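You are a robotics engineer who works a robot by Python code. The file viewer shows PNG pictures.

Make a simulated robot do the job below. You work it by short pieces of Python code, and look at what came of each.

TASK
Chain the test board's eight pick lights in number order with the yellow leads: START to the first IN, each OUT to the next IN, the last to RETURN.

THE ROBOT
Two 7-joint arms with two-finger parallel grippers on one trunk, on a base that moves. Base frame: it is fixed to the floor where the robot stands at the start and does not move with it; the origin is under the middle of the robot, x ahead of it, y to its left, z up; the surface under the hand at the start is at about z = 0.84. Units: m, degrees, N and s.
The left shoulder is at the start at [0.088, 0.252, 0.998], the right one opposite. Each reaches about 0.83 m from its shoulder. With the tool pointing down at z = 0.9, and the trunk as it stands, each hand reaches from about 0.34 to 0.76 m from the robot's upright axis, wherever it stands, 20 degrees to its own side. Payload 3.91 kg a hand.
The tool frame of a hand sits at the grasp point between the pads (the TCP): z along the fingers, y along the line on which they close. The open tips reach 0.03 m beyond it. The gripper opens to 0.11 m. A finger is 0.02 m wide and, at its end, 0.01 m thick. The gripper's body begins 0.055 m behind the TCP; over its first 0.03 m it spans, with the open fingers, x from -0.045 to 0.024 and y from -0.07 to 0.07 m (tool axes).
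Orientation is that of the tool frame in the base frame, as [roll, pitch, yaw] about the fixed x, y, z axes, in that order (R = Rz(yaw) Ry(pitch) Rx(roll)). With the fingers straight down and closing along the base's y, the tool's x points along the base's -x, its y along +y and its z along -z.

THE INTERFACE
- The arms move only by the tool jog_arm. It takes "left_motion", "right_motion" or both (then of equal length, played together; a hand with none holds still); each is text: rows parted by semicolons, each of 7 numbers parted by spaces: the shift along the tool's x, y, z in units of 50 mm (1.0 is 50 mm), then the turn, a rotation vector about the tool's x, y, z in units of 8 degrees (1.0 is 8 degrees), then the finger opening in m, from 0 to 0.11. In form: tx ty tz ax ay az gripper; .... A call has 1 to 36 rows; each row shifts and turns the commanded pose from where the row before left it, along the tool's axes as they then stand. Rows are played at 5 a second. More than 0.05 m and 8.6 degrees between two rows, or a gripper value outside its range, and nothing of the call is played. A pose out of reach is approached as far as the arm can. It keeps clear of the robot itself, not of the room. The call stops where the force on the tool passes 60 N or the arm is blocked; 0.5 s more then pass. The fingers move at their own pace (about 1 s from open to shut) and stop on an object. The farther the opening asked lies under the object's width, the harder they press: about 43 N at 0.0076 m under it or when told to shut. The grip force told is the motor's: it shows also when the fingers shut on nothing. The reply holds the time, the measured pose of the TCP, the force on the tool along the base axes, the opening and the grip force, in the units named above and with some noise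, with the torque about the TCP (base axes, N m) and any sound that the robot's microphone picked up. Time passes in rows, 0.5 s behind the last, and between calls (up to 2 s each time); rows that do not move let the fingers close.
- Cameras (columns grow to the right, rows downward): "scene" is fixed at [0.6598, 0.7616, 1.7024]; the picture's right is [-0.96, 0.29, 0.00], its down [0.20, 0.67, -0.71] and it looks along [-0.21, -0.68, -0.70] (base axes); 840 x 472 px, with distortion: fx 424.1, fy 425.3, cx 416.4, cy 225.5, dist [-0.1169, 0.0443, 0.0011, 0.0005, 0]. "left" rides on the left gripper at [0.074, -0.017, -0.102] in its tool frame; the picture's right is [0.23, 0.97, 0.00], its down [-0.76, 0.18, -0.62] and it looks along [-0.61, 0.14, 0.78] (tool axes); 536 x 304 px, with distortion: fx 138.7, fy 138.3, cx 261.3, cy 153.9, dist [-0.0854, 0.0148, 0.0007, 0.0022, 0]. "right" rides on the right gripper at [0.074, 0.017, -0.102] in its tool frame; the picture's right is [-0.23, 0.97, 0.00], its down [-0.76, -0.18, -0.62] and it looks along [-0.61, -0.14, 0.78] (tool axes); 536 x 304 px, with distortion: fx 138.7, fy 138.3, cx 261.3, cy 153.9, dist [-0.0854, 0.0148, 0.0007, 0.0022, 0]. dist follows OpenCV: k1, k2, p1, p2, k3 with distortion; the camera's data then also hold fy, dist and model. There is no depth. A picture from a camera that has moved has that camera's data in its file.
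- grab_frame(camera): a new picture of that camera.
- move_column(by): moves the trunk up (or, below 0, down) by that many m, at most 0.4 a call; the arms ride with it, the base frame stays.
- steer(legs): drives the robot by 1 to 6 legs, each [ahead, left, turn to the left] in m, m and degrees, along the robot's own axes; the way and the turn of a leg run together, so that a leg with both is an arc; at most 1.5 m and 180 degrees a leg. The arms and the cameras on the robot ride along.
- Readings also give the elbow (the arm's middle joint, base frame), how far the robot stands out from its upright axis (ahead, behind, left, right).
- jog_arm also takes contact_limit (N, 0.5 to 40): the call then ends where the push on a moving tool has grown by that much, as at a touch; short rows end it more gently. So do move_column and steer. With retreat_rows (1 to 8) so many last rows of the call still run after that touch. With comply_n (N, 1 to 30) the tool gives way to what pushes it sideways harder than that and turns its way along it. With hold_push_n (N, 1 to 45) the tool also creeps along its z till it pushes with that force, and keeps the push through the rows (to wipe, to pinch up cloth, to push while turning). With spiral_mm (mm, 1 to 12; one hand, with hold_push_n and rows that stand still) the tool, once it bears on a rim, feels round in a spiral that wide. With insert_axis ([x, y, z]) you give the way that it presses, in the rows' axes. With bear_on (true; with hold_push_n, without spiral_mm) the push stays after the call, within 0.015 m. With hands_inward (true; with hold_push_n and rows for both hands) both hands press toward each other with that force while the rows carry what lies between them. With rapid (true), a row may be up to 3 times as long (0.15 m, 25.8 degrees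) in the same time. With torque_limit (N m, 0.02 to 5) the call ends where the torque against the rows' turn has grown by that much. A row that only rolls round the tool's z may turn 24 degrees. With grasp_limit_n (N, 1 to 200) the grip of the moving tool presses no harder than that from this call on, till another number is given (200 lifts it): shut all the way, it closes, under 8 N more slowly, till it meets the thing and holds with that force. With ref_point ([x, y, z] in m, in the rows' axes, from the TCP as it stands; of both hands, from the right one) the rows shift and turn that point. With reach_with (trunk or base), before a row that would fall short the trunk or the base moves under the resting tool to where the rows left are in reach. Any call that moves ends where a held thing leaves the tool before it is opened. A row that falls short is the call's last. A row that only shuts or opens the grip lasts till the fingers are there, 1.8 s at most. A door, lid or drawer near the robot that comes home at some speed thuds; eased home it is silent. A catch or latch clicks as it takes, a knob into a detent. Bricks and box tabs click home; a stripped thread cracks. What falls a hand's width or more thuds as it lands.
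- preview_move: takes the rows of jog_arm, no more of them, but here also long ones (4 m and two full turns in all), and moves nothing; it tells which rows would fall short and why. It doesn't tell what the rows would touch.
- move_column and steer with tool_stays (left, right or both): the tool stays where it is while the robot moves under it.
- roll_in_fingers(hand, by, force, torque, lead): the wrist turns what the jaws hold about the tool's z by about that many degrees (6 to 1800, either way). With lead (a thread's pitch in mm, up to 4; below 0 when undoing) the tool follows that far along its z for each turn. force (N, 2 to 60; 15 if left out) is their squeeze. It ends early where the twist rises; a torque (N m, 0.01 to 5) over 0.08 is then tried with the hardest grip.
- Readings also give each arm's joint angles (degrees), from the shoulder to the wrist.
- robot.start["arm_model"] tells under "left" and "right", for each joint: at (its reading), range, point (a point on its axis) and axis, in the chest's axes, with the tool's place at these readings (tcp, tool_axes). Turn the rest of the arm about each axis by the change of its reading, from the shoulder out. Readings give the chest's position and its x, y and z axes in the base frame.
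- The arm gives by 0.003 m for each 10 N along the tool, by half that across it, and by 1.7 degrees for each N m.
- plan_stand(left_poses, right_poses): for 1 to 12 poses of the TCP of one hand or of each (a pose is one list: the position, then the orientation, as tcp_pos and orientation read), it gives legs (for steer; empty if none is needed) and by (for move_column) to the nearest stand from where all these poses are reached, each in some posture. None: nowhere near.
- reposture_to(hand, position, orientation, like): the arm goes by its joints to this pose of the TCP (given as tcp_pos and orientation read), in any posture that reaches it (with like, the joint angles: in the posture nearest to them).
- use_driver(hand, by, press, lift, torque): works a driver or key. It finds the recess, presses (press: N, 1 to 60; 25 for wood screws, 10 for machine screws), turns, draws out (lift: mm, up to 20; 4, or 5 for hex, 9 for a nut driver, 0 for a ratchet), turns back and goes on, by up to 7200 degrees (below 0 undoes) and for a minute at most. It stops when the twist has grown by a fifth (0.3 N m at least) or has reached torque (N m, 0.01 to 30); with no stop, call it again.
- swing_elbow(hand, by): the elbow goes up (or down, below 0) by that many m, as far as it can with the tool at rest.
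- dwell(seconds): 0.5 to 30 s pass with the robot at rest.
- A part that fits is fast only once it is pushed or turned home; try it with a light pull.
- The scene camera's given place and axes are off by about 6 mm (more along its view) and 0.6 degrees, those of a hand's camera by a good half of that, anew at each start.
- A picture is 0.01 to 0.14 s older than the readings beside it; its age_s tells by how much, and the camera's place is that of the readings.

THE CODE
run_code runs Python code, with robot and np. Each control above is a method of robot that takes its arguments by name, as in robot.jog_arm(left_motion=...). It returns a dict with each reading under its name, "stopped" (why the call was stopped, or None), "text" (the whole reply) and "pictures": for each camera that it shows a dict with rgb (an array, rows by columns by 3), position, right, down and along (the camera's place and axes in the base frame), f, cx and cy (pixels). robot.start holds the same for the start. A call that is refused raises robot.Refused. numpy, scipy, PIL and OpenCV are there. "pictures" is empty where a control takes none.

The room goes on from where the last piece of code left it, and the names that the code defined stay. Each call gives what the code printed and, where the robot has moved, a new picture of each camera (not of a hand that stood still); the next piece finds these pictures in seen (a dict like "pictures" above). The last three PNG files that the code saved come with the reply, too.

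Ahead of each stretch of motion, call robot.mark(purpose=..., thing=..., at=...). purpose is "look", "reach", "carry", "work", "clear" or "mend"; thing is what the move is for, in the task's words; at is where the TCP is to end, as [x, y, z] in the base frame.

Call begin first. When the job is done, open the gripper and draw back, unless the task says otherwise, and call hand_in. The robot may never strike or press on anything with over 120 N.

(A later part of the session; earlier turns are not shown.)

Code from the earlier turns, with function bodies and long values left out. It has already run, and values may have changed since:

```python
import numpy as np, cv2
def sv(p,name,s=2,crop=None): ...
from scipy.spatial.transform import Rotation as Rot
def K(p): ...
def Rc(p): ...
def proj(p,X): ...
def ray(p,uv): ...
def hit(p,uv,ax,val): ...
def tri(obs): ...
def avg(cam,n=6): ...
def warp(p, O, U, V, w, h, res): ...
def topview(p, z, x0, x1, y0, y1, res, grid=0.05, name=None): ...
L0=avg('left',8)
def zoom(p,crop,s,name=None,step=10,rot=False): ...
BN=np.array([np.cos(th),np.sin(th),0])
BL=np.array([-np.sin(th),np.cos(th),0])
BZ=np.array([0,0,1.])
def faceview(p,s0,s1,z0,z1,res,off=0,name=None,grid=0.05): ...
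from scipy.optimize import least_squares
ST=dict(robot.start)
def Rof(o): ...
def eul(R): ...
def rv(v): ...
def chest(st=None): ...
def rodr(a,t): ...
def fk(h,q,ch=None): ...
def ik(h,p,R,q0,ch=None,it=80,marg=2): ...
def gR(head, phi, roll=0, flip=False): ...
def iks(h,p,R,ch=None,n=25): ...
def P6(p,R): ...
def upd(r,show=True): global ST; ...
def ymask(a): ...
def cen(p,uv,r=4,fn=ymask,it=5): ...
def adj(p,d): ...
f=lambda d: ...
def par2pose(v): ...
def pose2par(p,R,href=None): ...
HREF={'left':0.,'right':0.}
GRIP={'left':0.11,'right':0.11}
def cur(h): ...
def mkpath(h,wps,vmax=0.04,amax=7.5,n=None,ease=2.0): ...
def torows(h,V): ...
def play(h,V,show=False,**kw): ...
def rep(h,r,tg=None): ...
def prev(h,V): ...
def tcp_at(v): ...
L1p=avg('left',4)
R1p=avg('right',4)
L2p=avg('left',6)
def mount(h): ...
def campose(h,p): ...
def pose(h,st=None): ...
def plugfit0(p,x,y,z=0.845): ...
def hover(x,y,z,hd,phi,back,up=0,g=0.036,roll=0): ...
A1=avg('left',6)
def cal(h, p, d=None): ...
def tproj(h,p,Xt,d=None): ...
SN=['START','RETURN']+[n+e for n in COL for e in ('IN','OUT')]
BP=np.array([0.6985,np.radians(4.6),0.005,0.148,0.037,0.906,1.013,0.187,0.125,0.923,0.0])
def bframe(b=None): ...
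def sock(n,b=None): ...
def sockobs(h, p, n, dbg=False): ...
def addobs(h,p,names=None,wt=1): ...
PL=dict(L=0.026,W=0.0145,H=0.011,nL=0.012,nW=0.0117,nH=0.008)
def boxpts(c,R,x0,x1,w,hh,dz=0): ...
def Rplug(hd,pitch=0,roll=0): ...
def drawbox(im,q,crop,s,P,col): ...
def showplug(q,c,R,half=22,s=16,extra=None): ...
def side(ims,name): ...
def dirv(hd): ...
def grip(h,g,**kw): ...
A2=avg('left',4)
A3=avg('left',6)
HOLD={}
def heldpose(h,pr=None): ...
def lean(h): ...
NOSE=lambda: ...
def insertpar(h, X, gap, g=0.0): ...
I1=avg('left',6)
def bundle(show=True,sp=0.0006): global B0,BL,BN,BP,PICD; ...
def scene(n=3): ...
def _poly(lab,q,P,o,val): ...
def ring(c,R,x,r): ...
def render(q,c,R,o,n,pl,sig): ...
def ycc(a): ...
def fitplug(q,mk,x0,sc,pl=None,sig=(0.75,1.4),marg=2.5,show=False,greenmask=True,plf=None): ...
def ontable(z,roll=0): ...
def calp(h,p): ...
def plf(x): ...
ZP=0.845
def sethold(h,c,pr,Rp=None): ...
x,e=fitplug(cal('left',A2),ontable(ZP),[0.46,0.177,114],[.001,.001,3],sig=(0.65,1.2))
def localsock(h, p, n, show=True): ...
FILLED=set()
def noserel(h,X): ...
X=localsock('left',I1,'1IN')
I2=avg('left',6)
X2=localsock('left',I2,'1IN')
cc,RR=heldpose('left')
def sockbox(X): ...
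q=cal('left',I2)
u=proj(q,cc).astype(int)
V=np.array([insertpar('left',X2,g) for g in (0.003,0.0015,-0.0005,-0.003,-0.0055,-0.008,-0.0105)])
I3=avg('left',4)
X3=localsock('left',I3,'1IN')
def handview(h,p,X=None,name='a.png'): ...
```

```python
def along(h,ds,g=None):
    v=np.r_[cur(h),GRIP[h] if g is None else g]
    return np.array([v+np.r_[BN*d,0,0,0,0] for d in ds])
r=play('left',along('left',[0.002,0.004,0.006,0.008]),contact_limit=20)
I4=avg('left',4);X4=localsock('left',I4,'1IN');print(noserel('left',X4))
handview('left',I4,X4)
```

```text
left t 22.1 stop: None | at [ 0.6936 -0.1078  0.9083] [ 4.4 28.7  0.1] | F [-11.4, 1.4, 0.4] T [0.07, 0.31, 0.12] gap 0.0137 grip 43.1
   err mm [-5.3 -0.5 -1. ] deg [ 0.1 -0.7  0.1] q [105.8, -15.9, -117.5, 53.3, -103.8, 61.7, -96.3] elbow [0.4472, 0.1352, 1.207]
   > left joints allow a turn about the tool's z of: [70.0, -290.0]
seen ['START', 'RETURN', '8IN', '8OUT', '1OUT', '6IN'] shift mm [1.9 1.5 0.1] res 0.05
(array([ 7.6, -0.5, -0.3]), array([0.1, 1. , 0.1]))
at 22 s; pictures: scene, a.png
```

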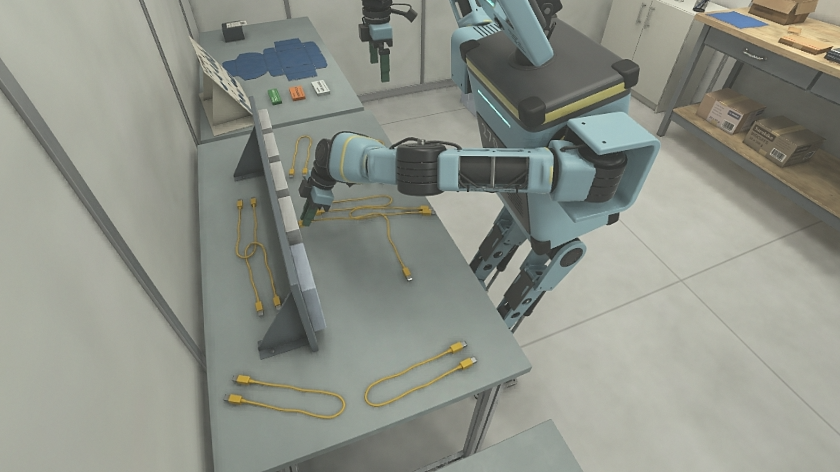

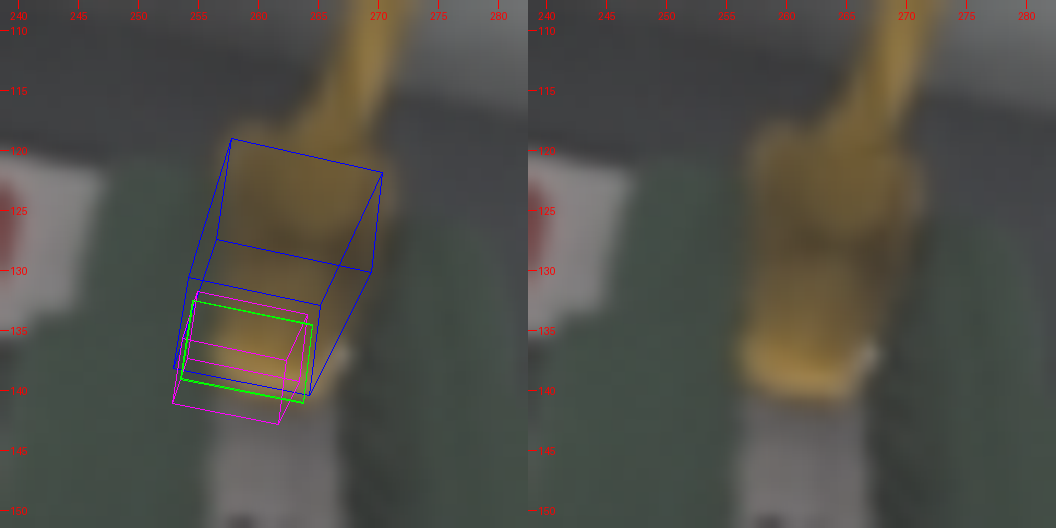

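```python
S3=scene(8)
cc,RR=heldpose('left');u=proj(S3,cc).astype(int)
side([showplug(S3,cc,RR,24,14,[sockbox(sock('1IN'))]),zoom(S3,(u[0]-24,u[1]-24,u[0]+24,u[1]+24),14,step=5)],'a.png')
zoom(S3,(255,130,385,260),7,'b.png')
```

```text
at 22 s; pictures: a.png, b.png
```

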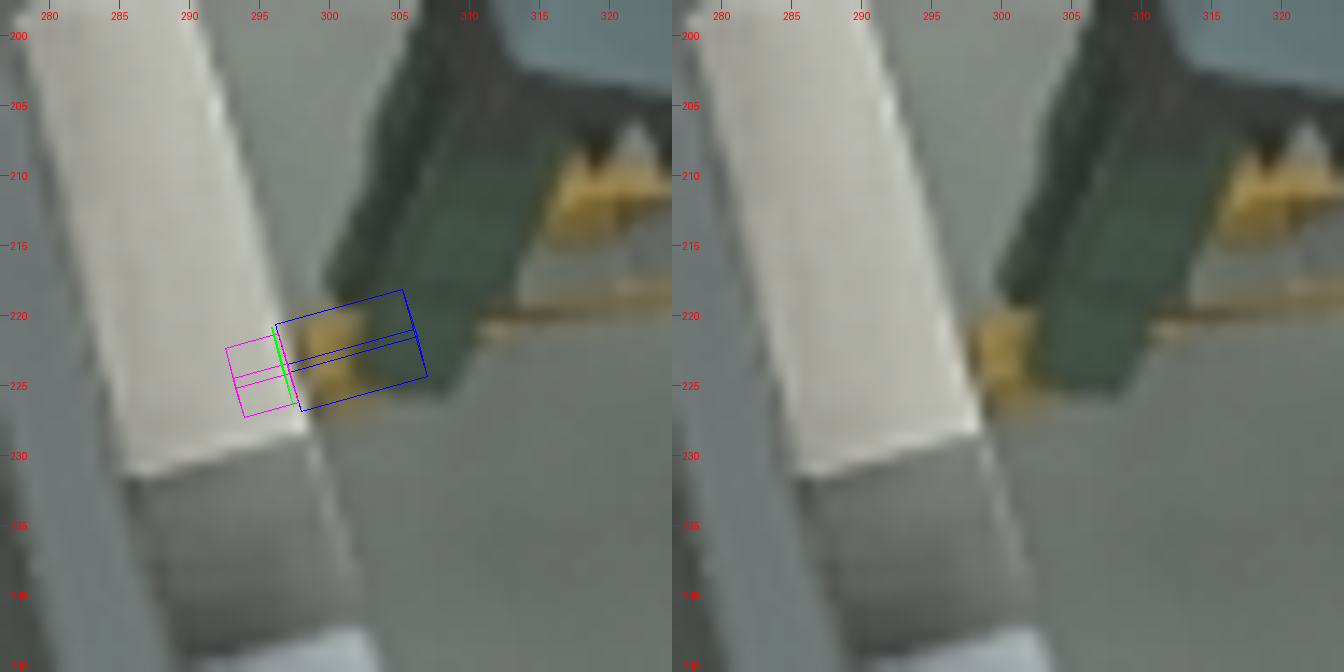

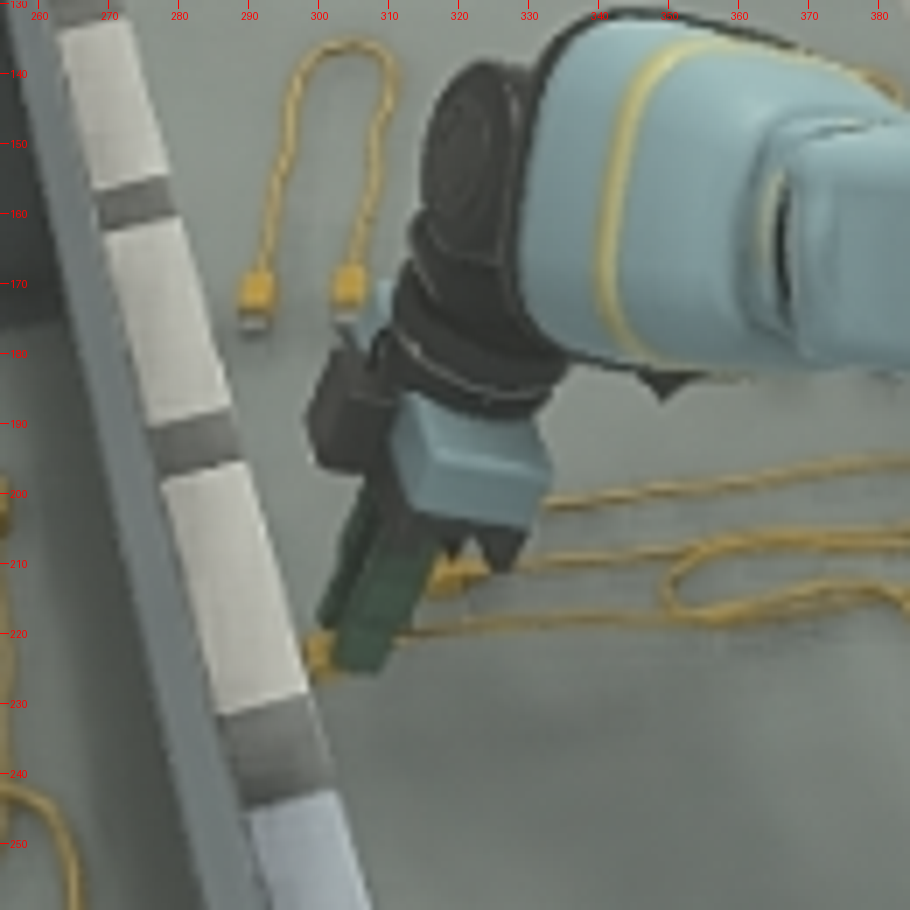

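```python
r=play('left',along('left',[0.0015,0.003,0.0045,0.0055]),contact_limit=14)
I5=avg('left',4);X5=localsock('left',I5,'1IN');print(noserel('left',X5),noserel('left',sock('1IN')))
handview('left',I5,X5)
```

```text
left t 23.1 stop: None | at [ 0.6984 -0.1081  0.9083] [ 4.4 28.5  0.2] | F [-16.0, 3.1, 1.7] T [0.07, 0.35, 0.12] gap 0.0137 grip 43.5
   err mm [-0.7 -0.7 -0. ] deg [-0.1 -0.2  0. ] q [105.3, -16.3, -117.3, 51.4, -103.3, 61.6, -97.8] elbow [0.4449, 0.1324, 1.2043]
   > left joints allow a turn about the tool's z of: [70.0, -280.0]
   > heard: snap
seen ['START', 'RETURN', '8IN', '8OUT', '1OUT', '6IN'] shift mm [2.4 0.9 0. ] res 0.03
(array([11.9, -0.5, -0.3]), array([-0. ,  1.2,  0.2])) (array([14.4,  0.2, -0.3]), array([-0. ,  1.2,  0.2]))
at 23 s; pictures: scene, left, a.png
```

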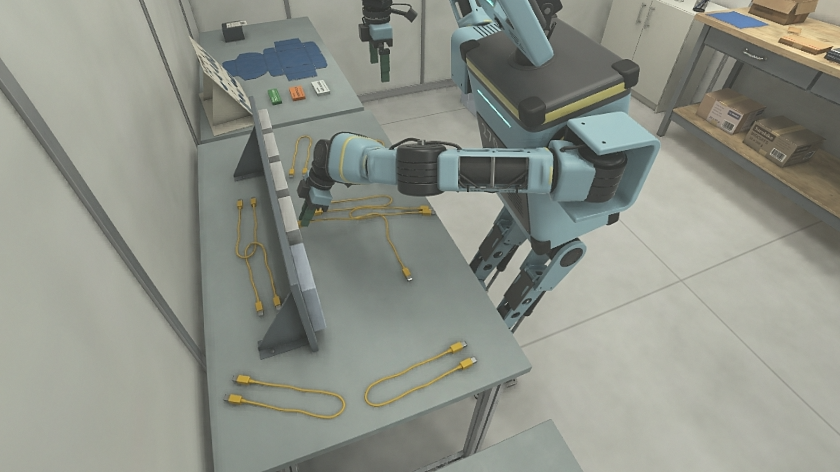

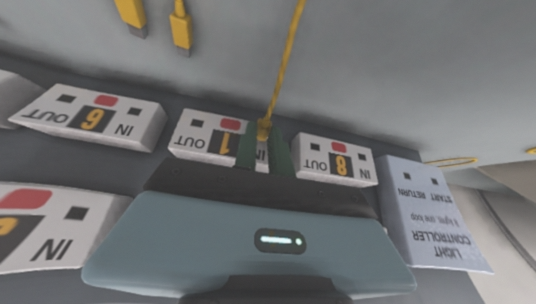

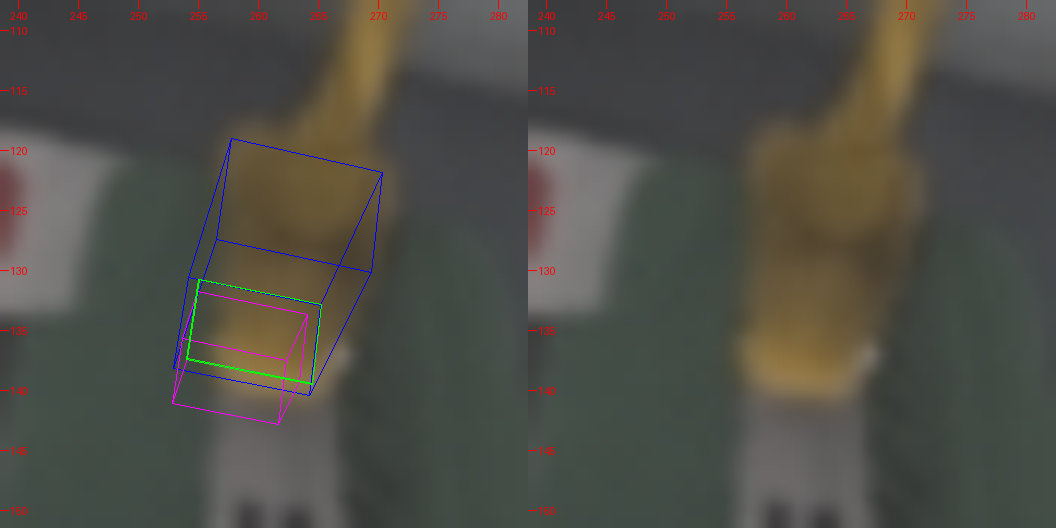

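```python
r=play('left',along('left',[-0.004,-0.008]))
I6=avg('left',4);X6=localsock('left',I6,'1IN');print(noserel('left',X6),noserel('left',sock('1IN')))
```

```text
left t 23.8 stop: None | at [ 0.6973 -0.1068  0.9081] [ 4.2 29.4 -0. ] | F [-1.6, -1.5, -0.9] T [-0.01, 0.06, -0.06] gap 0.0137 grip 43.2
   err mm [ 6.9  1.9 -0.1] deg [-0.2  0.9 -0.2] q [105.9, -15.7, -117.8, 53.6, -104.5, 61.2, -95.8] elbow [0.4501, 0.1369, 1.2081]
   > left joints allow a turn about the tool's z of: [70.0, -290.0]
seen ['START', 'RETURN', '8IN', '8OUT', '1OUT', '6IN'] shift mm [1.3 2.  0.2] res 0.04
(array([11.9, -0.5, -0.2]), array([-0.2,  0.3, -0. ])) (array([13.4,  1.5,  0. ]), array([-0.2,  0.3, -0. ]))
at 24 s; pictures: scene
```

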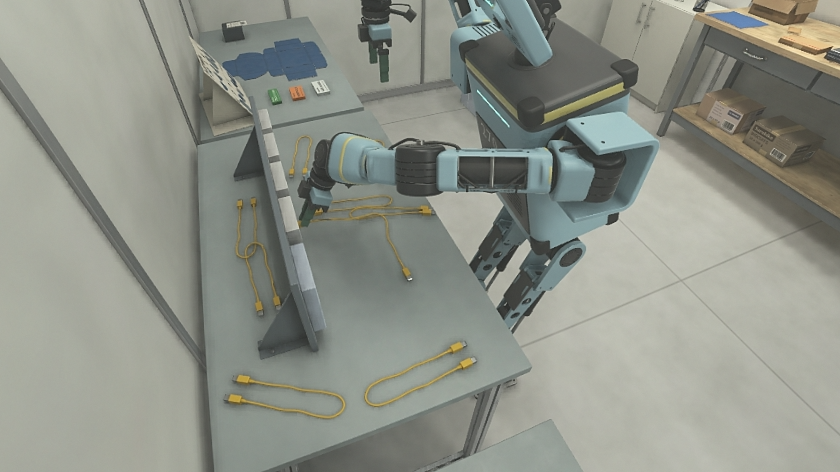

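```python
r=play('left',along('left',[-0.0035]))
I7=avg('left',3);X7=localsock('left',I7,'1IN');print(noserel('left',X7))
S4=scene(5)
x,e=fitplug(S4,ontable(ZP),[0.465,0.088,88],[.001,.001,3],sig=(0.65,1.2),greenmask=False,show='b.png');print(x,e)
topview(S4,0.845,0.3,0.75,-0.35,0.25,0.0006,name='a.png')
```

```text
left t 24.3 stop: None | at [ 0.6971 -0.1083  0.9085] [ 4.3 29.8 -0.2] | F [4.0, -3.2, -0.5] T [-0.11, -0.09, -0.11] gap 0.0137 grip 42.6
   err mm [ 3.2 -1.3  0.4] deg [ 0.1  0.4 -0.1] q [106.1, -15.5, -118.0, 54.4, -105.0, 61.0, -94.8] elbow [0.4471, 0.138, 1.2111]
   > left joints allow a turn about the tool's z of: [70.0, -290.0]
seen ['START', 'RETURN', '8IN', '8OUT', '1OUT', '6IN', '6OUT', '3IN'] shift mm [1.1 0.5 0.8] res 0.05
(array([11.9, -0.5, -0.2]), array([-0.1, -0.1, -0.2]))
[ 0.4667  0.0878 94.7089] 10.80982548357805
at 24 s; pictures: scene, b.png, a.png
```

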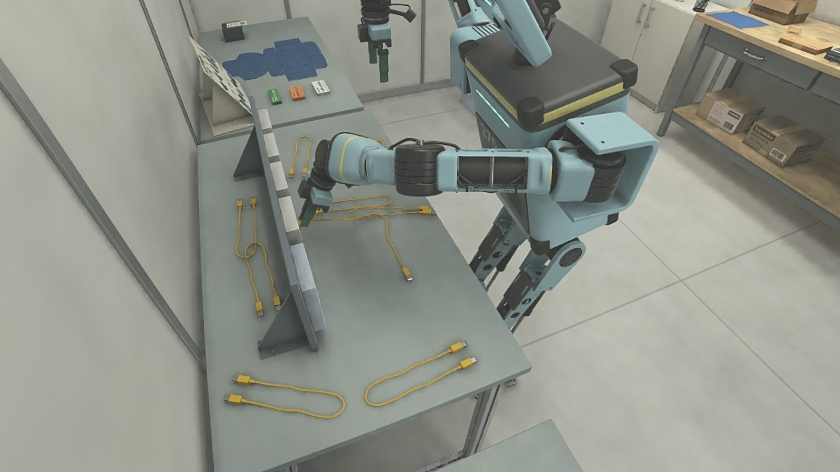

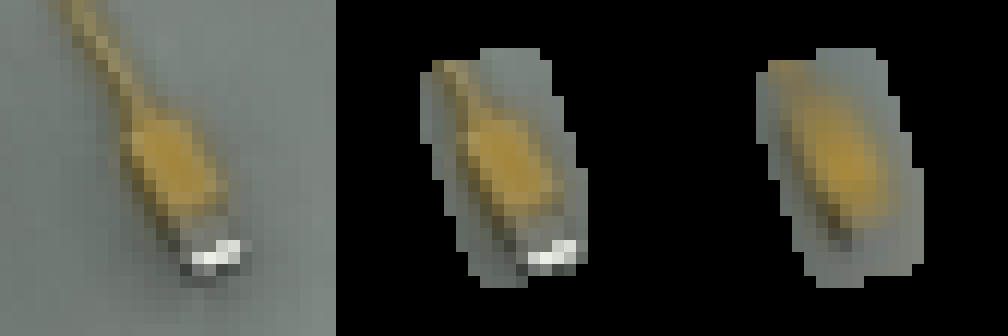

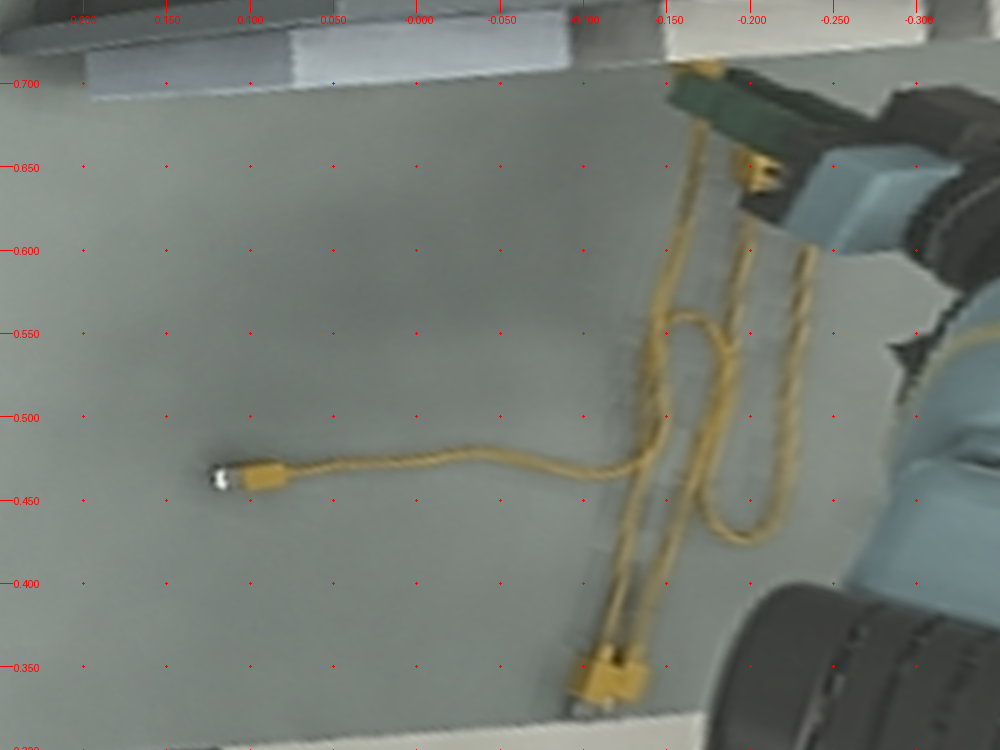

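```python
FILLED.add('1IN')
def release_rows(h,g=0.030):
    v=np.r_[cur(h),GRIP[h]]; v[:3]+=BN*0.002
    a=v.copy(); a[6]=g
    return np.array([a,a])
def leave(h,g=0.030,back=0.035):
    v=cur(h); R=par2pose(v)[1]
    return np.r_[v[:3]-R[:,2]*back,v[3:],g]
def release(h,thing,g=0.030):
    robot.mark(purpose='clear',thing=thing,at=tcp_at(leave(h)))
    return play(h,release_rows(h,g))
r=release('left','yellow lead in IN of light 1')
w=hover(0.4655,0.091,ZP+0.002,93,30,0.035,g=0.032)
V=mkpath('left',[leave('left'),[0.57,0.0,0.95,45,30,0,0.032],w]);print(len(V));prev('left',V)
robot.mark(purpose='reach',thing='other plug of the yellow lead, for START',at=tcp_at([0.4655,0.091,0.847,93,30,0]))
r=play('left',V)
def seeplug(h,x0,n=4,z=None,name='a.png',roll=0):
    p=avg(h,n); q=cal(h,p); z=ZP if z is None else z
    c=hit(q,cen(q,proj(q,[x0[0],x0[1],z]),7),2,z+0.001); best=None
    for s0 in ([x0[0],x0[1],x0[2]],[c[0],c[1],x0[2]]):
        x,e=fitplug(q,ontable(z,roll),s0,[.001,.001,3],sig=(0.65,1.2))
        x,e=fitplug(q,ontable(z,roll),x,[.001,.001,3],sig=(0.65,1.2))
        if best is None or e<best[1]: best=(x,e)
    x,e=best; print('plug',np.round(x,4),'rms %.1f'%e)
    if name:
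        cc=np.r_[x[:2],z];u=proj(q,cc).astype(int)
        side([showplug(q,cc,Rplug(x[2],0,roll),26,10),zoom(q,(max(0,u[0]-26),max(0,u[1]-26),u[0]+26,u[1]+26),10,step=5)],name)
    return x,p
xb,pb=seeplug('left',[0.4655,0.091,93])
```

```text
left t 25.0 stop: None | at [ 0.6966 -0.1081  0.9091] [ 4.3 29.8 -0.2] | F [0.0, 0.1, 0.5] T [0.01, -0.03, -0.01] gap 0.0297 grip 0.1
   err mm [-2.5  0.   0.6] deg [ 0.  0. -0.] q [106.1, -15.4, -118.0, 54.5, -105.0, 61.0, -94.8] elbow [0.4444, 0.1384, 1.2113]
   > left joints allow a turn about the tool's z of: [70.0, -290.0]
15
preview: every row is in reach
left t 28.5 stop: None | at [0.4671 0.0752 0.8786] [92.8 30.4  0.4] | F [0.1, -0.2, 0.5] T [-0.04, 0.01, -0.02] gap 0.0318 grip 0.2
   err mm [0.7 1.6 1.3] deg [-0.2  0.4  0.4] q [108.5, 1.0, -119.8, 96.5, -86.6, 90.3, 6.7] elbow [0.4659, 0.2326, 1.221]
   > left joints allow a turn about the tool's z of: [170.0, -160.0]
plug [ 0.4648  0.0949 95.5827] rms 3.6
at 28 s; pictures: scene, left, a.png
```

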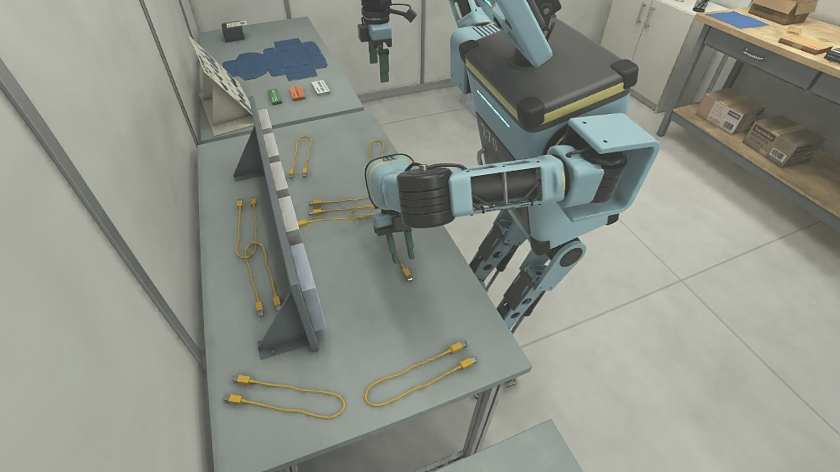

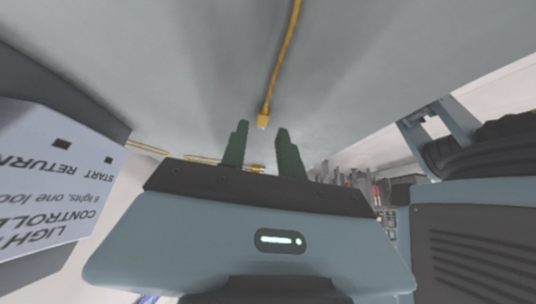

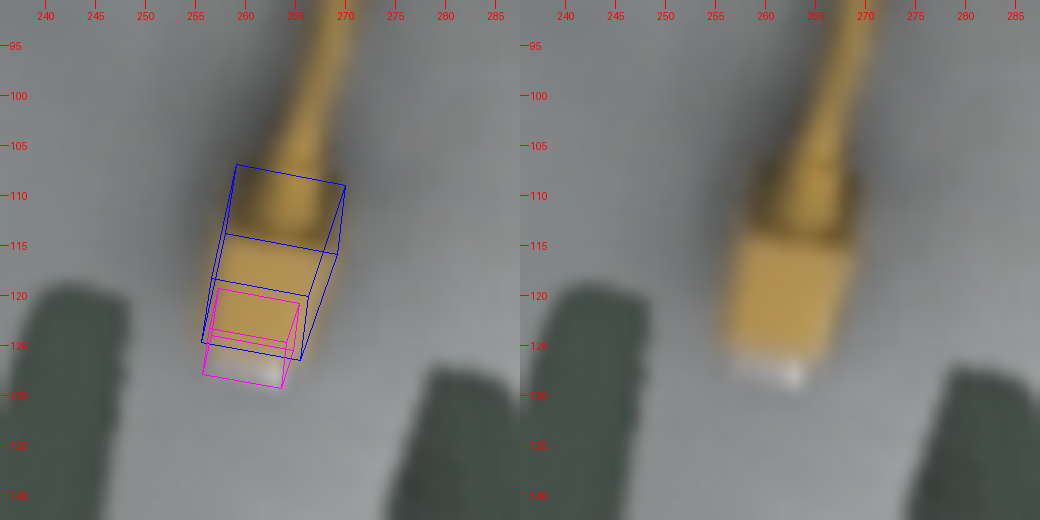

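```python
def pick(h,x,phi=30,back=0.0025,dz=0.002,g=0.028,name='a.png',z=None,roll=0):
    z=ZP if z is None else z
    hd=HREF[h]+(x[2]-HREF[h]+180)%360-180
    tz=z+dz-0.01*(0.5-np.sin(np.radians(abs(phi))))
    T=np.r_[x[:2],tz]-back*dirv(hd)
    V=mkpath(h,[np.r_[T,hd,phi,0,g]],vmax=0.012,ease=1)
    r=play(h,V,contact_limit=5)
    x2,p=seeplug(h,x,3,z,None,roll)
    d=np.r_[x2[:2],z]-cur(h)[:3]; print('plug from tips mm: along %.1f left %.1f up %.1f, turn %.1f'%(d@dirv(hd)*1000,d@dirv(hd+90)*1000,d[2]*1000,x2[2]-x[2]))
    if r['stopped'] or abs(d@dirv(hd+90))>0.004 or abs(d@dirv(hd)-back)>0.005:
        print('NOT CLOSED'); side([showplug(cal(h,p),np.r_[x2[:2],z],Rplug(x2[2]),26,10)],name); return False
    grip(h,0.0)
    sethold(h,np.r_[x2[:2],z],p['tool'],Rplug(x2[2]))
    return 0.013<ST[h+'_finger_gap']<0.0146
BIAS={'left':np.array([-0.0005,-0.00025]),'right':np.array([0.,0.])}
def aim(h,X): return X+BL*BIAS[h][0]+BZ*BIAS[h][1]
def lookin(h,n,k=4,name='a.png',show=True):
    p=avg(h,k);X=localsock(h,p,n,show);print('nose',*noserel(h,aim(h,X)))
    if name: handview(h,p,X,name)
    return X,p
ok=pick('left',xb);print(ok)
if ok:
    w=insertpar('left',sock('START'),0.008);v0=cur('left')
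    V=mkpath('left',[[v0[0]+0.005,v0[1]+0.01,0.88,93,30,0,0],[0.565,0.17,0.925,55,30,0,0],np.r_[w[:3]-BN*0.025+[0,0.0,0.002],10,w[4:]],w],vmax=0.03);print(len(V));prev('left',V)
    robot.mark(purpose='carry',thing='yellow lead to START',at=tcp_at(insertpar('left',sock('START'),-0.012)))
    r=play('left',V)
    X,p=lookin('left','START')
```

```text
left t 30.6 stop: None | at [0.463  0.0907 0.8457] [95.6 29.9 -0.2] | F [-1.2, 0.1, -0.1] T [-0.03, -0.04, -0.03] gap 0.0287 grip 0.0
   err mm [-2.  -1.8 -1.3] deg [ 0.  -0.1 -0.2] q [105.4, 2.7, -122.4, 96.0, -89.6, 87.4, 9.0] elbow [0.4642, 0.2399, 1.2018]
   > left joints allow a turn about the tool's z of: [180.0, -160.0]
plug [ 0.4625  0.0953 95.5789] rms 3.1
plug from tips mm: along 4.6 left 0.1 up -0.7, turn -0.0
left t 31.2 stop: None | at [0.463  0.0907 0.8457] [95.6 29.9 -0.2] | F [0.5, -0.1, -0.3] T [-0.02, 0.03, 0.01] gap 0.014 grip 43.0
   > left_mean force: [0.12, 0.02, -0.21]
   > right_mean force: [0.29, -0.51, -0.19]
   > left joints allow a turn about the tool's z of: [180.0, -160.0]
hold [-3.7  0.  32.9] lean 29.9
True
16
preview: every row is in reach
left t 34.8 stop: None | at [0.6547 0.1904 0.9208] [ 4.4 29.9 -0.1] | F [-0.3, 0.7, -0.1] T [-0.01, 0.0, 0.03] gap 0.014 grip 43.2
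   err mm [0.2 2.3 0.9] deg [ 0.1  0.  -0.1] q [116.5, 34.8, -123.9, 105.9, -123.5, 56.6, -88.8] elbow [0.4177, 0.4207, 1.2592]
   > left joints allow a turn about the tool's z of: [90.0, -310.0]
seen ['RETURN', '8IN', '8OUT', '2IN'] shift mm [0.3 1.1 1. ] res 0.05
nose [-8.   1.7  0.2] [ 0.1 -0.  -0.1]
at 35 s; pictures: scene, left, a.png
```

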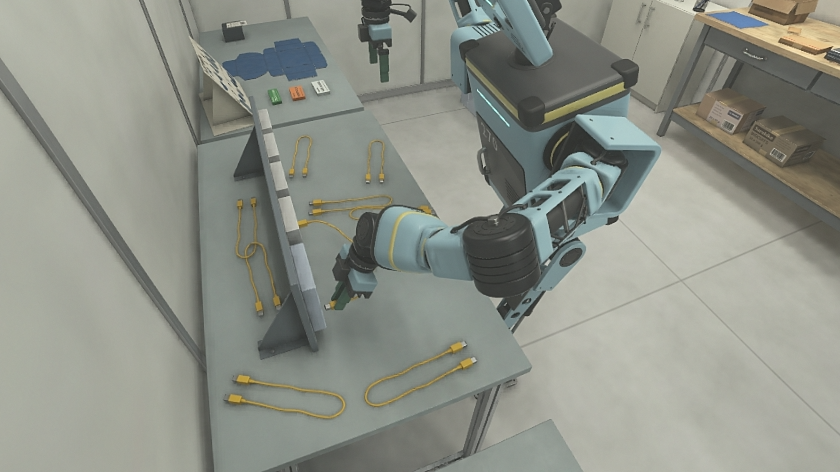

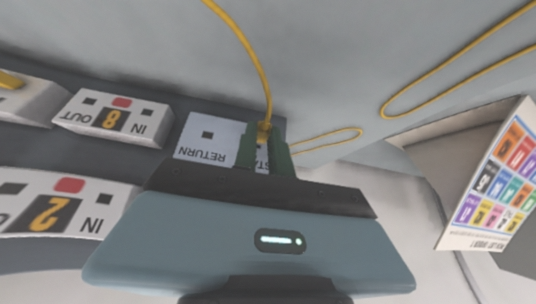

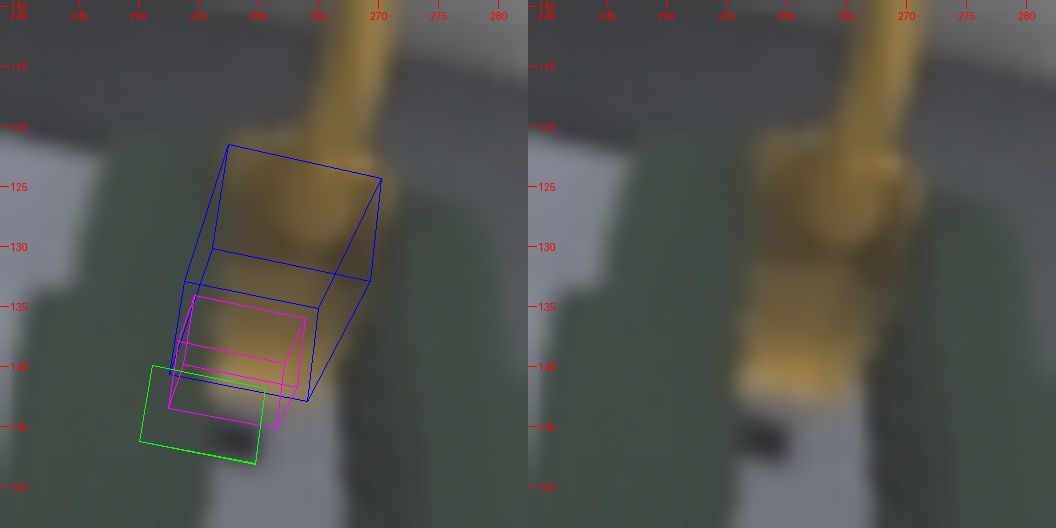

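```python
def feed(h,n,X,thing=None,lim=6):
    robot.mark(purpose='work',thing=thing or 'yellow lead into '+n,at=tcp_at(insertpar(h,sock(n),-0.0115)))
    g0=-noserel(h,X)[0][0]/1000
    gs=[g for g in (0.008,0.004,0.002) if g<g0-0.0015]+[0.0,-0.0025,-0.005]
    r=play(h,np.array([insertpar(h,aim(h,X),g) for g in gs]),contact_limit=lim)
    X,p=lookin(h,n,2,show=False); return X,noserel(h,aim(h,X))[0][0],r
def press(h,n,X):
    d=noserel(h,X)[0][0]/1000; tot=0.0115-d+0.0075
    k=int(np.ceil(tot/0.003)); r=play(h,along(h,np.linspace(tot/k,tot,k)),contact_limit=28)
    snap='snap' in r['text']
    X,p=lookin(h,n,2,show=False); return snap,noserel(h,X)[0][0],r
def pull(h,n):
    F=-np.array(ST[h+'_contact_force'])@BN; d=-(max(F,0)+4.5)*0.00055
    r=play(h,along(h,[d/2,d]))
    X,p=lookin(h,n,2,show=False); return np.array(r[h+'_contact_force'])@BN,noserel(h,X)[0][0]
def seat(h,n,X):
    X,d,r=feed(h,n,X)
    if d<2.5: print('NOT IN'); return False
    snap,d1,r=press(h,n,X)
    if not snap: print('NO SNAP'); return False
    F,d2=pull(h,n); print('pull %.1f N, depth %.1f -> %.1f'%(F,d1,d2))
    ok=F>2 and d2>d1-0.8
    if ok: FILLED.add(n)
    return ok
print(seat('left','START',X))
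```

```text
left t 36.3 stop: None | at [0.6662 0.1886 0.9211] [ 4.8 29.9 -0. ] | F [-4.1, 1.8, 2.0] T [0.03, 0.03, 0.09] gap 0.014 grip 43.1
   err mm [-1.6 -1.2  0.5] deg [ 0.4  0.  -0. ] q [116.1, 33.6, -123.5, 103.0, -122.0, 55.9, -90.4] elbow [0.4207, 0.4153, 1.2604]
   > left joints allow a turn about the tool's z of: [90.0, -310.0]
nose [ 2.8 -0.   0.2] [ 0.4 -0.  -0. ]
left t 37.8 stop: None | at [0.6759 0.1899 0.9207] [ 4.5 29.1  0.2] | F [-16.5, 1.2, 2.2] T [0.07, 0.28, 0.08] gap 0.014 grip 42.7
   err mm [-6.5  0.1 -0.4] deg [-0.3 -0.8  0.2] q [115.8, 32.7, -123.1, 99.8, -119.1, 54.8, -94.0] elbow [0.4215, 0.4102, 1.2598]
   > left joints allow a turn about the tool's z of: [90.0, -310.0]
   > heard: snap
nose [11.9  0.   0.2] [0.1 0.8 0.2]
left t 38.5 stop: None | at [0.6773 0.1901 0.9209] [ 4.3 30.2  0. ] | F [3.7, 0.7, 1.3] T [0.02, -0.1, 0.02] gap 0.014 grip 42.7
   err mm [12.8  1.2  0.2] deg [-0.2  1.1 -0.1] q [115.8, 33.4, -123.2, 101.5, -121.8, 55.2, -91.9] elbow [0.4216, 0.413, 1.255]
   > left joints allow a turn about the tool's z of: [90.0, -310.0]
nose [12.   0.   0.4] [-0.  -0.3  0. ]
pull 3.7 N, depth 11.9 -> 12.0
True
at 39 s; pictures: scene, left, a.png
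```

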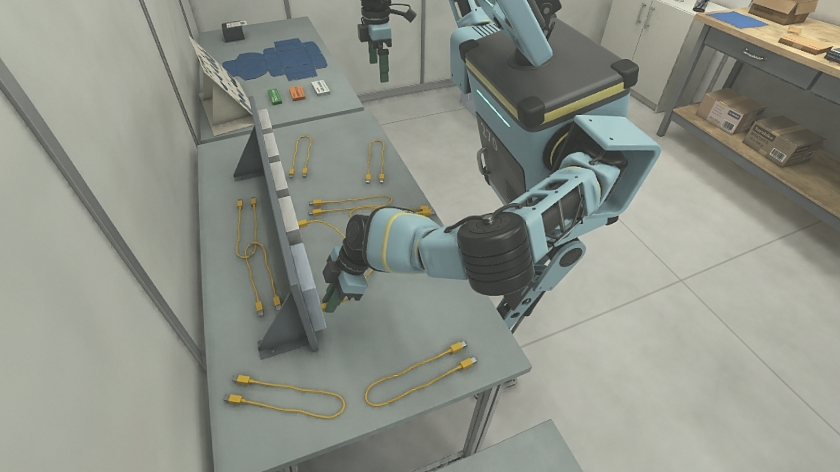

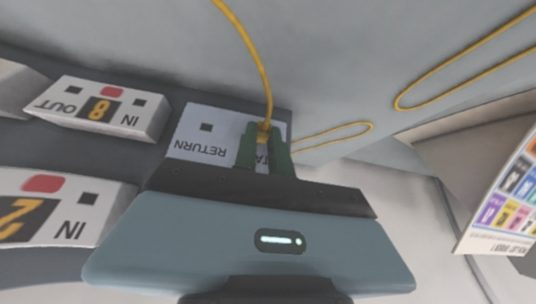

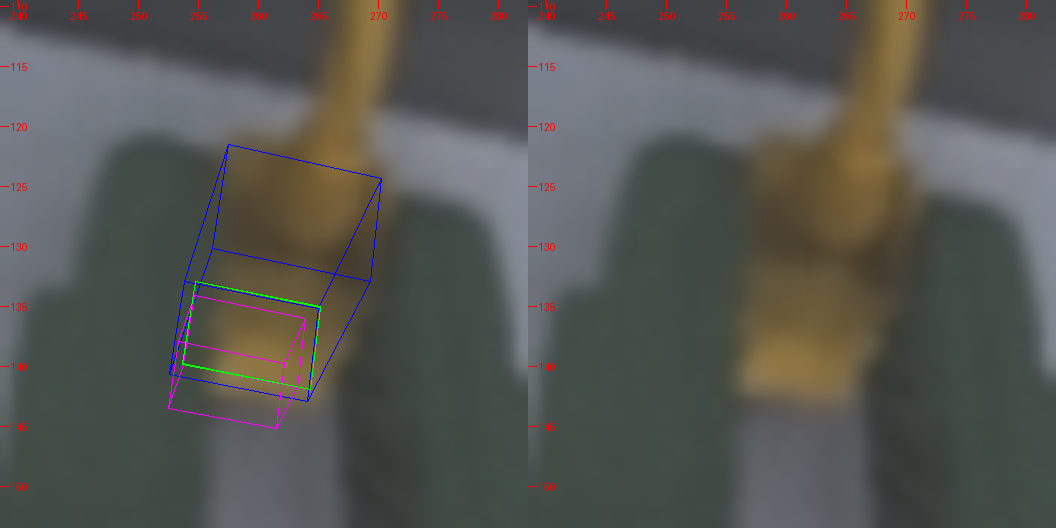

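```python
r=release('left','yellow lead in START')
xa,e=fitplug(calp('left',L1p),ontable(ZP),[0.417,0.376,185],[.001,.001,3]);print(xa)
w=hover(xa[0],xa[1],ZP+0.002,xa[2],30,0.035,g=0.032)
V=mkpath('left',[leave('left'),[0.54,0.31,0.96,90,25,0,0.032],w]);print(len(V));pv=prev('left',V)
if 'every row' in pv['text']:
    robot.mark(purpose='reach',thing='yellow lead for light 8 to RETURN',at=tcp_at([xa[0],xa[1],0.847,xa[2],30,0]))
    r=play('left',V)
    xa,pa=seeplug('left',xa)
    S5=scene(5);topview(S5,0.845,0.28,0.75,-0.45,0.3,0.0006,name='b.png')
```

```text
left t 39.0 stop: None | at [0.6752 0.1895 0.9209] [ 4.4 29.8  0.2] | F [0.2, 0.0, 0.8] T [0.0, 0.0, -0.01] gap 0.0296 grip 0.1
   err mm [-4.1 -0.8 -0. ] deg [ 0.1 -0.4  0.1] q [115.8, 33.1, -123.1, 101.0, -121.0, 55.3, -92.5] elbow [0.4222, 0.4102, 1.2564]
   > left joints allow a turn about the tool's z of: [90.0, -310.0]
[  0.4133   0.3735 190.1838]
28
preview: every row is in reach
left t 44.9 stop: None | at [0.4292 0.3762 0.8757] [190.2  29.7   0.1] | F [-0.1, 0.1, -0.6] T [0.05, 0.01, 0.03] gap 0.0318 grip 0.0
   err mm [-1.3 -0.4 -1.6] deg [ 0.  -0.3  0.1] q [107.3, 63.3, -120.0, 99.9, -72.7, 83.2, 41.2] elbow [0.3073, 0.5399, 1.2128]
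   > left joints allow a turn about the tool's z of: [210.0, -130.0]
plug [  0.4096   0.3741 188.4825] rms 3.1
at 45 s; pictures: scene, left, a.png, b.png
```

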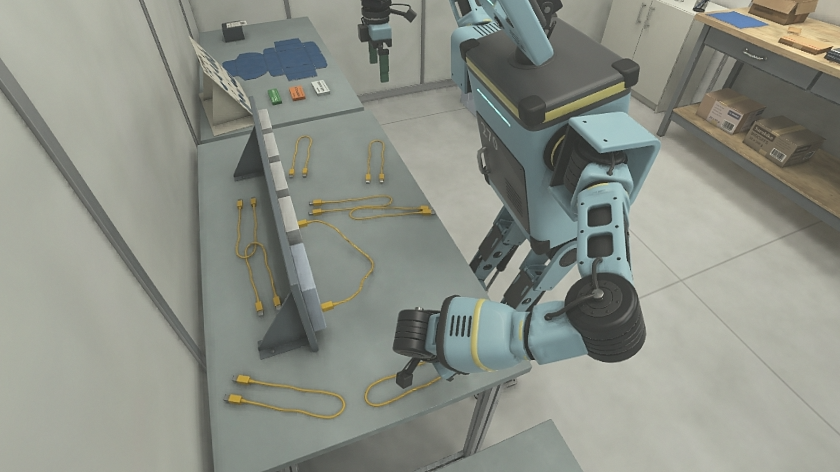

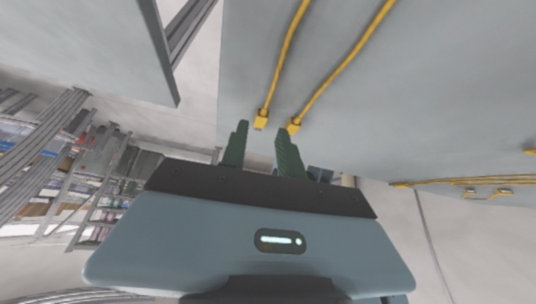

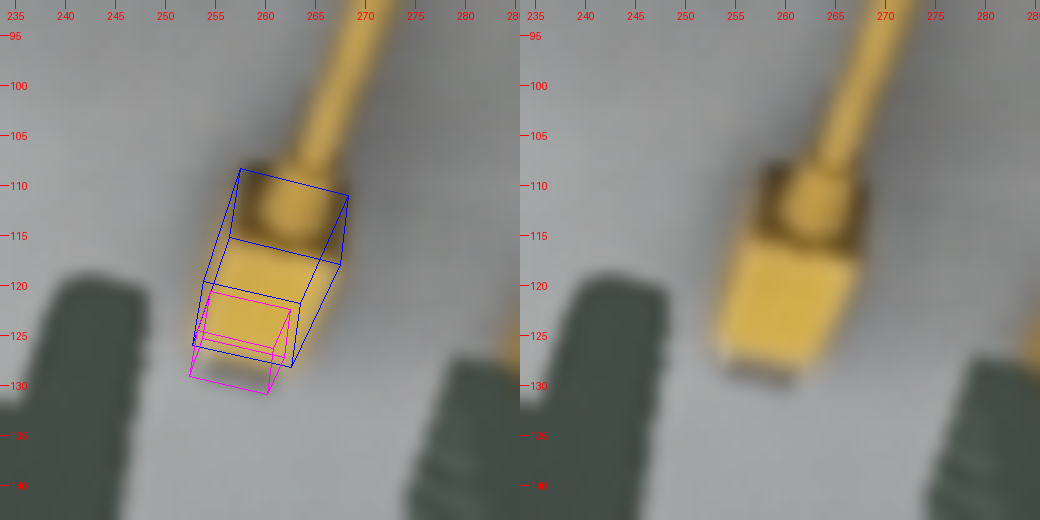

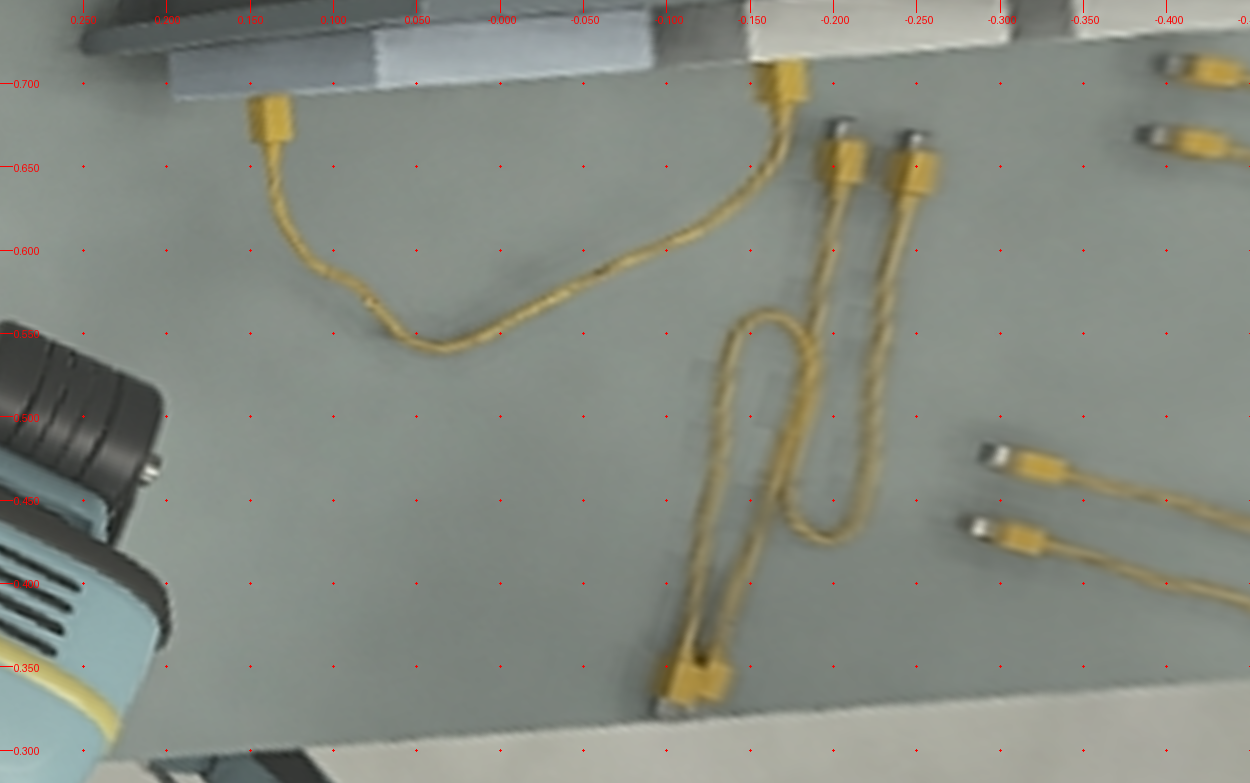

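```python
def freez(h,p,x,z0=None):
    q=cal(h,p); c0=np.r_[x[:2],z0 or ZP]; u=c0-q['position']; u/=np.linalg.norm(u)
    f=lambda v:(np.array([v[0],v[1],c0[2]])+u*v[3],Rplug(v[2]))
    v,e=fitplug(q,f,np.r_[x,0],[.001,.001,3,0.004],sig=(0.65,1.2)); return f(v)[0],e
print(freez('left',A1,[0.4605,0.1773,113]),freez('left',A2,[0.4594,0.1783,113.6]),freez('left',pb,xb),freez('left',pa,xa))
def carry(h,n,mid,gap=0.008,thing=None,vmax=0.03,lift=0.035):
    w=insertpar(h,aim(h,sock(n)),gap);v0=cur(h)
    wp=[list(m) for m in mid]
    V=mkpath(h,wp+[np.r_[w[:3]-BN*0.025+[0,0,0.002],w[3]+np.clip(wp[-1][3]-w[3],-5,5),w[4:]],w],vmax=vmax);print(len(V),'rows');pv=prev(h,V)
    if 'every row' not in pv['text']: return None
    robot.mark(purpose='carry',thing=thing or 'yellow lead to '+n,at=tcp_at(insertpar(h,sock(n),-0.012)))
    r=play(h,V)
    return lookin(h,n)[0]
ok=pick('left',xa,back=0.001);print(ok)
if ok:
    X=carry('left','8OUT',[[0.42,0.382,0.885,180,30,0,0],[0.50,0.425,0.93,125,30,0,0],[0.585,0.33,0.94,75,30,0,0],[0.625,0.12,0.935,30,30,0,0]],thing='yellow lead to OUT of light 8')
```

```text
(array([0.4589, 0.1803, 0.8438]), np.float64(4.6700330072751886)) (array([0.4585, 0.1796, 0.8441]), np.float64(3.8304337076984423)) (array([0.4645, 0.097 , 0.8435]), np.float64(3.5129387632149447)) (array([0.4096, 0.3741, 0.845 ]), np.float64(3.1060328234573658))
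left t 46.9 stop: None | at [0.4103 0.3745 0.8473] [188.8  30.   -0.1] | F [1.2, -0.2, -0.2] T [0.01, 0.01, 0.02] gap 0.0282 grip 0.0
   err mm [-0.2  0.2  0.3] deg [ 0.4  0.  -0.1] q [103.8, 63.4, -121.1, 101.4, -75.5, 79.7, 41.1] elbow [0.302, 0.5374, 1.2046]
   > left joints allow a turn about the tool's z of: [210.0, -130.0]
plug [  0.409    0.3739 188.6527] rms 3.8
plug from tips mm: along 1.4 left 0.4 up -2.3, turn 0.2
left t 47.5 stop: None | at [0.4119 0.3753 0.8478] [188.3  30.   -0. ] | F [-0.4, 0.8, 0.2] T [-0.01, -0.01, -0.01] gap 0.0136 grip 42.9
   > left_mean force: [-0.17, -0.3, 0.07]
   > right_mean force: [-0.03, 0.41, -0.08]
   > left joints allow a turn about the tool's z of: [210.0, -130.0]
hold [-0.   0.  32.7] lean 30.0
True
32 rows
preview: every row is in reach
left t 54.3 stop: None | at [ 0.6778 -0.0359  0.9023] [ 4.6 29.7 -0.1] | F [0.1, 0.2, 0.1] T [0.0, 0.0, -0.01] gap 0.0136 grip 42.7
   err mm [ 3.1  0.5 -3. ] deg [ 0.2 -0.3 -0.1] q [106.8, -0.9, -115.5, 75.6, -115.0, 63.7, -86.4] elbow [0.464, 0.2187, 1.2164]
   > left joints allow a turn about the tool's z of: [90.0, -290.0]
seen ['RETURN', '8IN', '1OUT', '6IN', '7OUT'] shift mm [ 2.   0.6 -0. ] res 0.15
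nose [-7.  -0.1 -3.2] [ 0.2  0.3 -0.1]
at 54 s; pictures: scene, left, a.png
```

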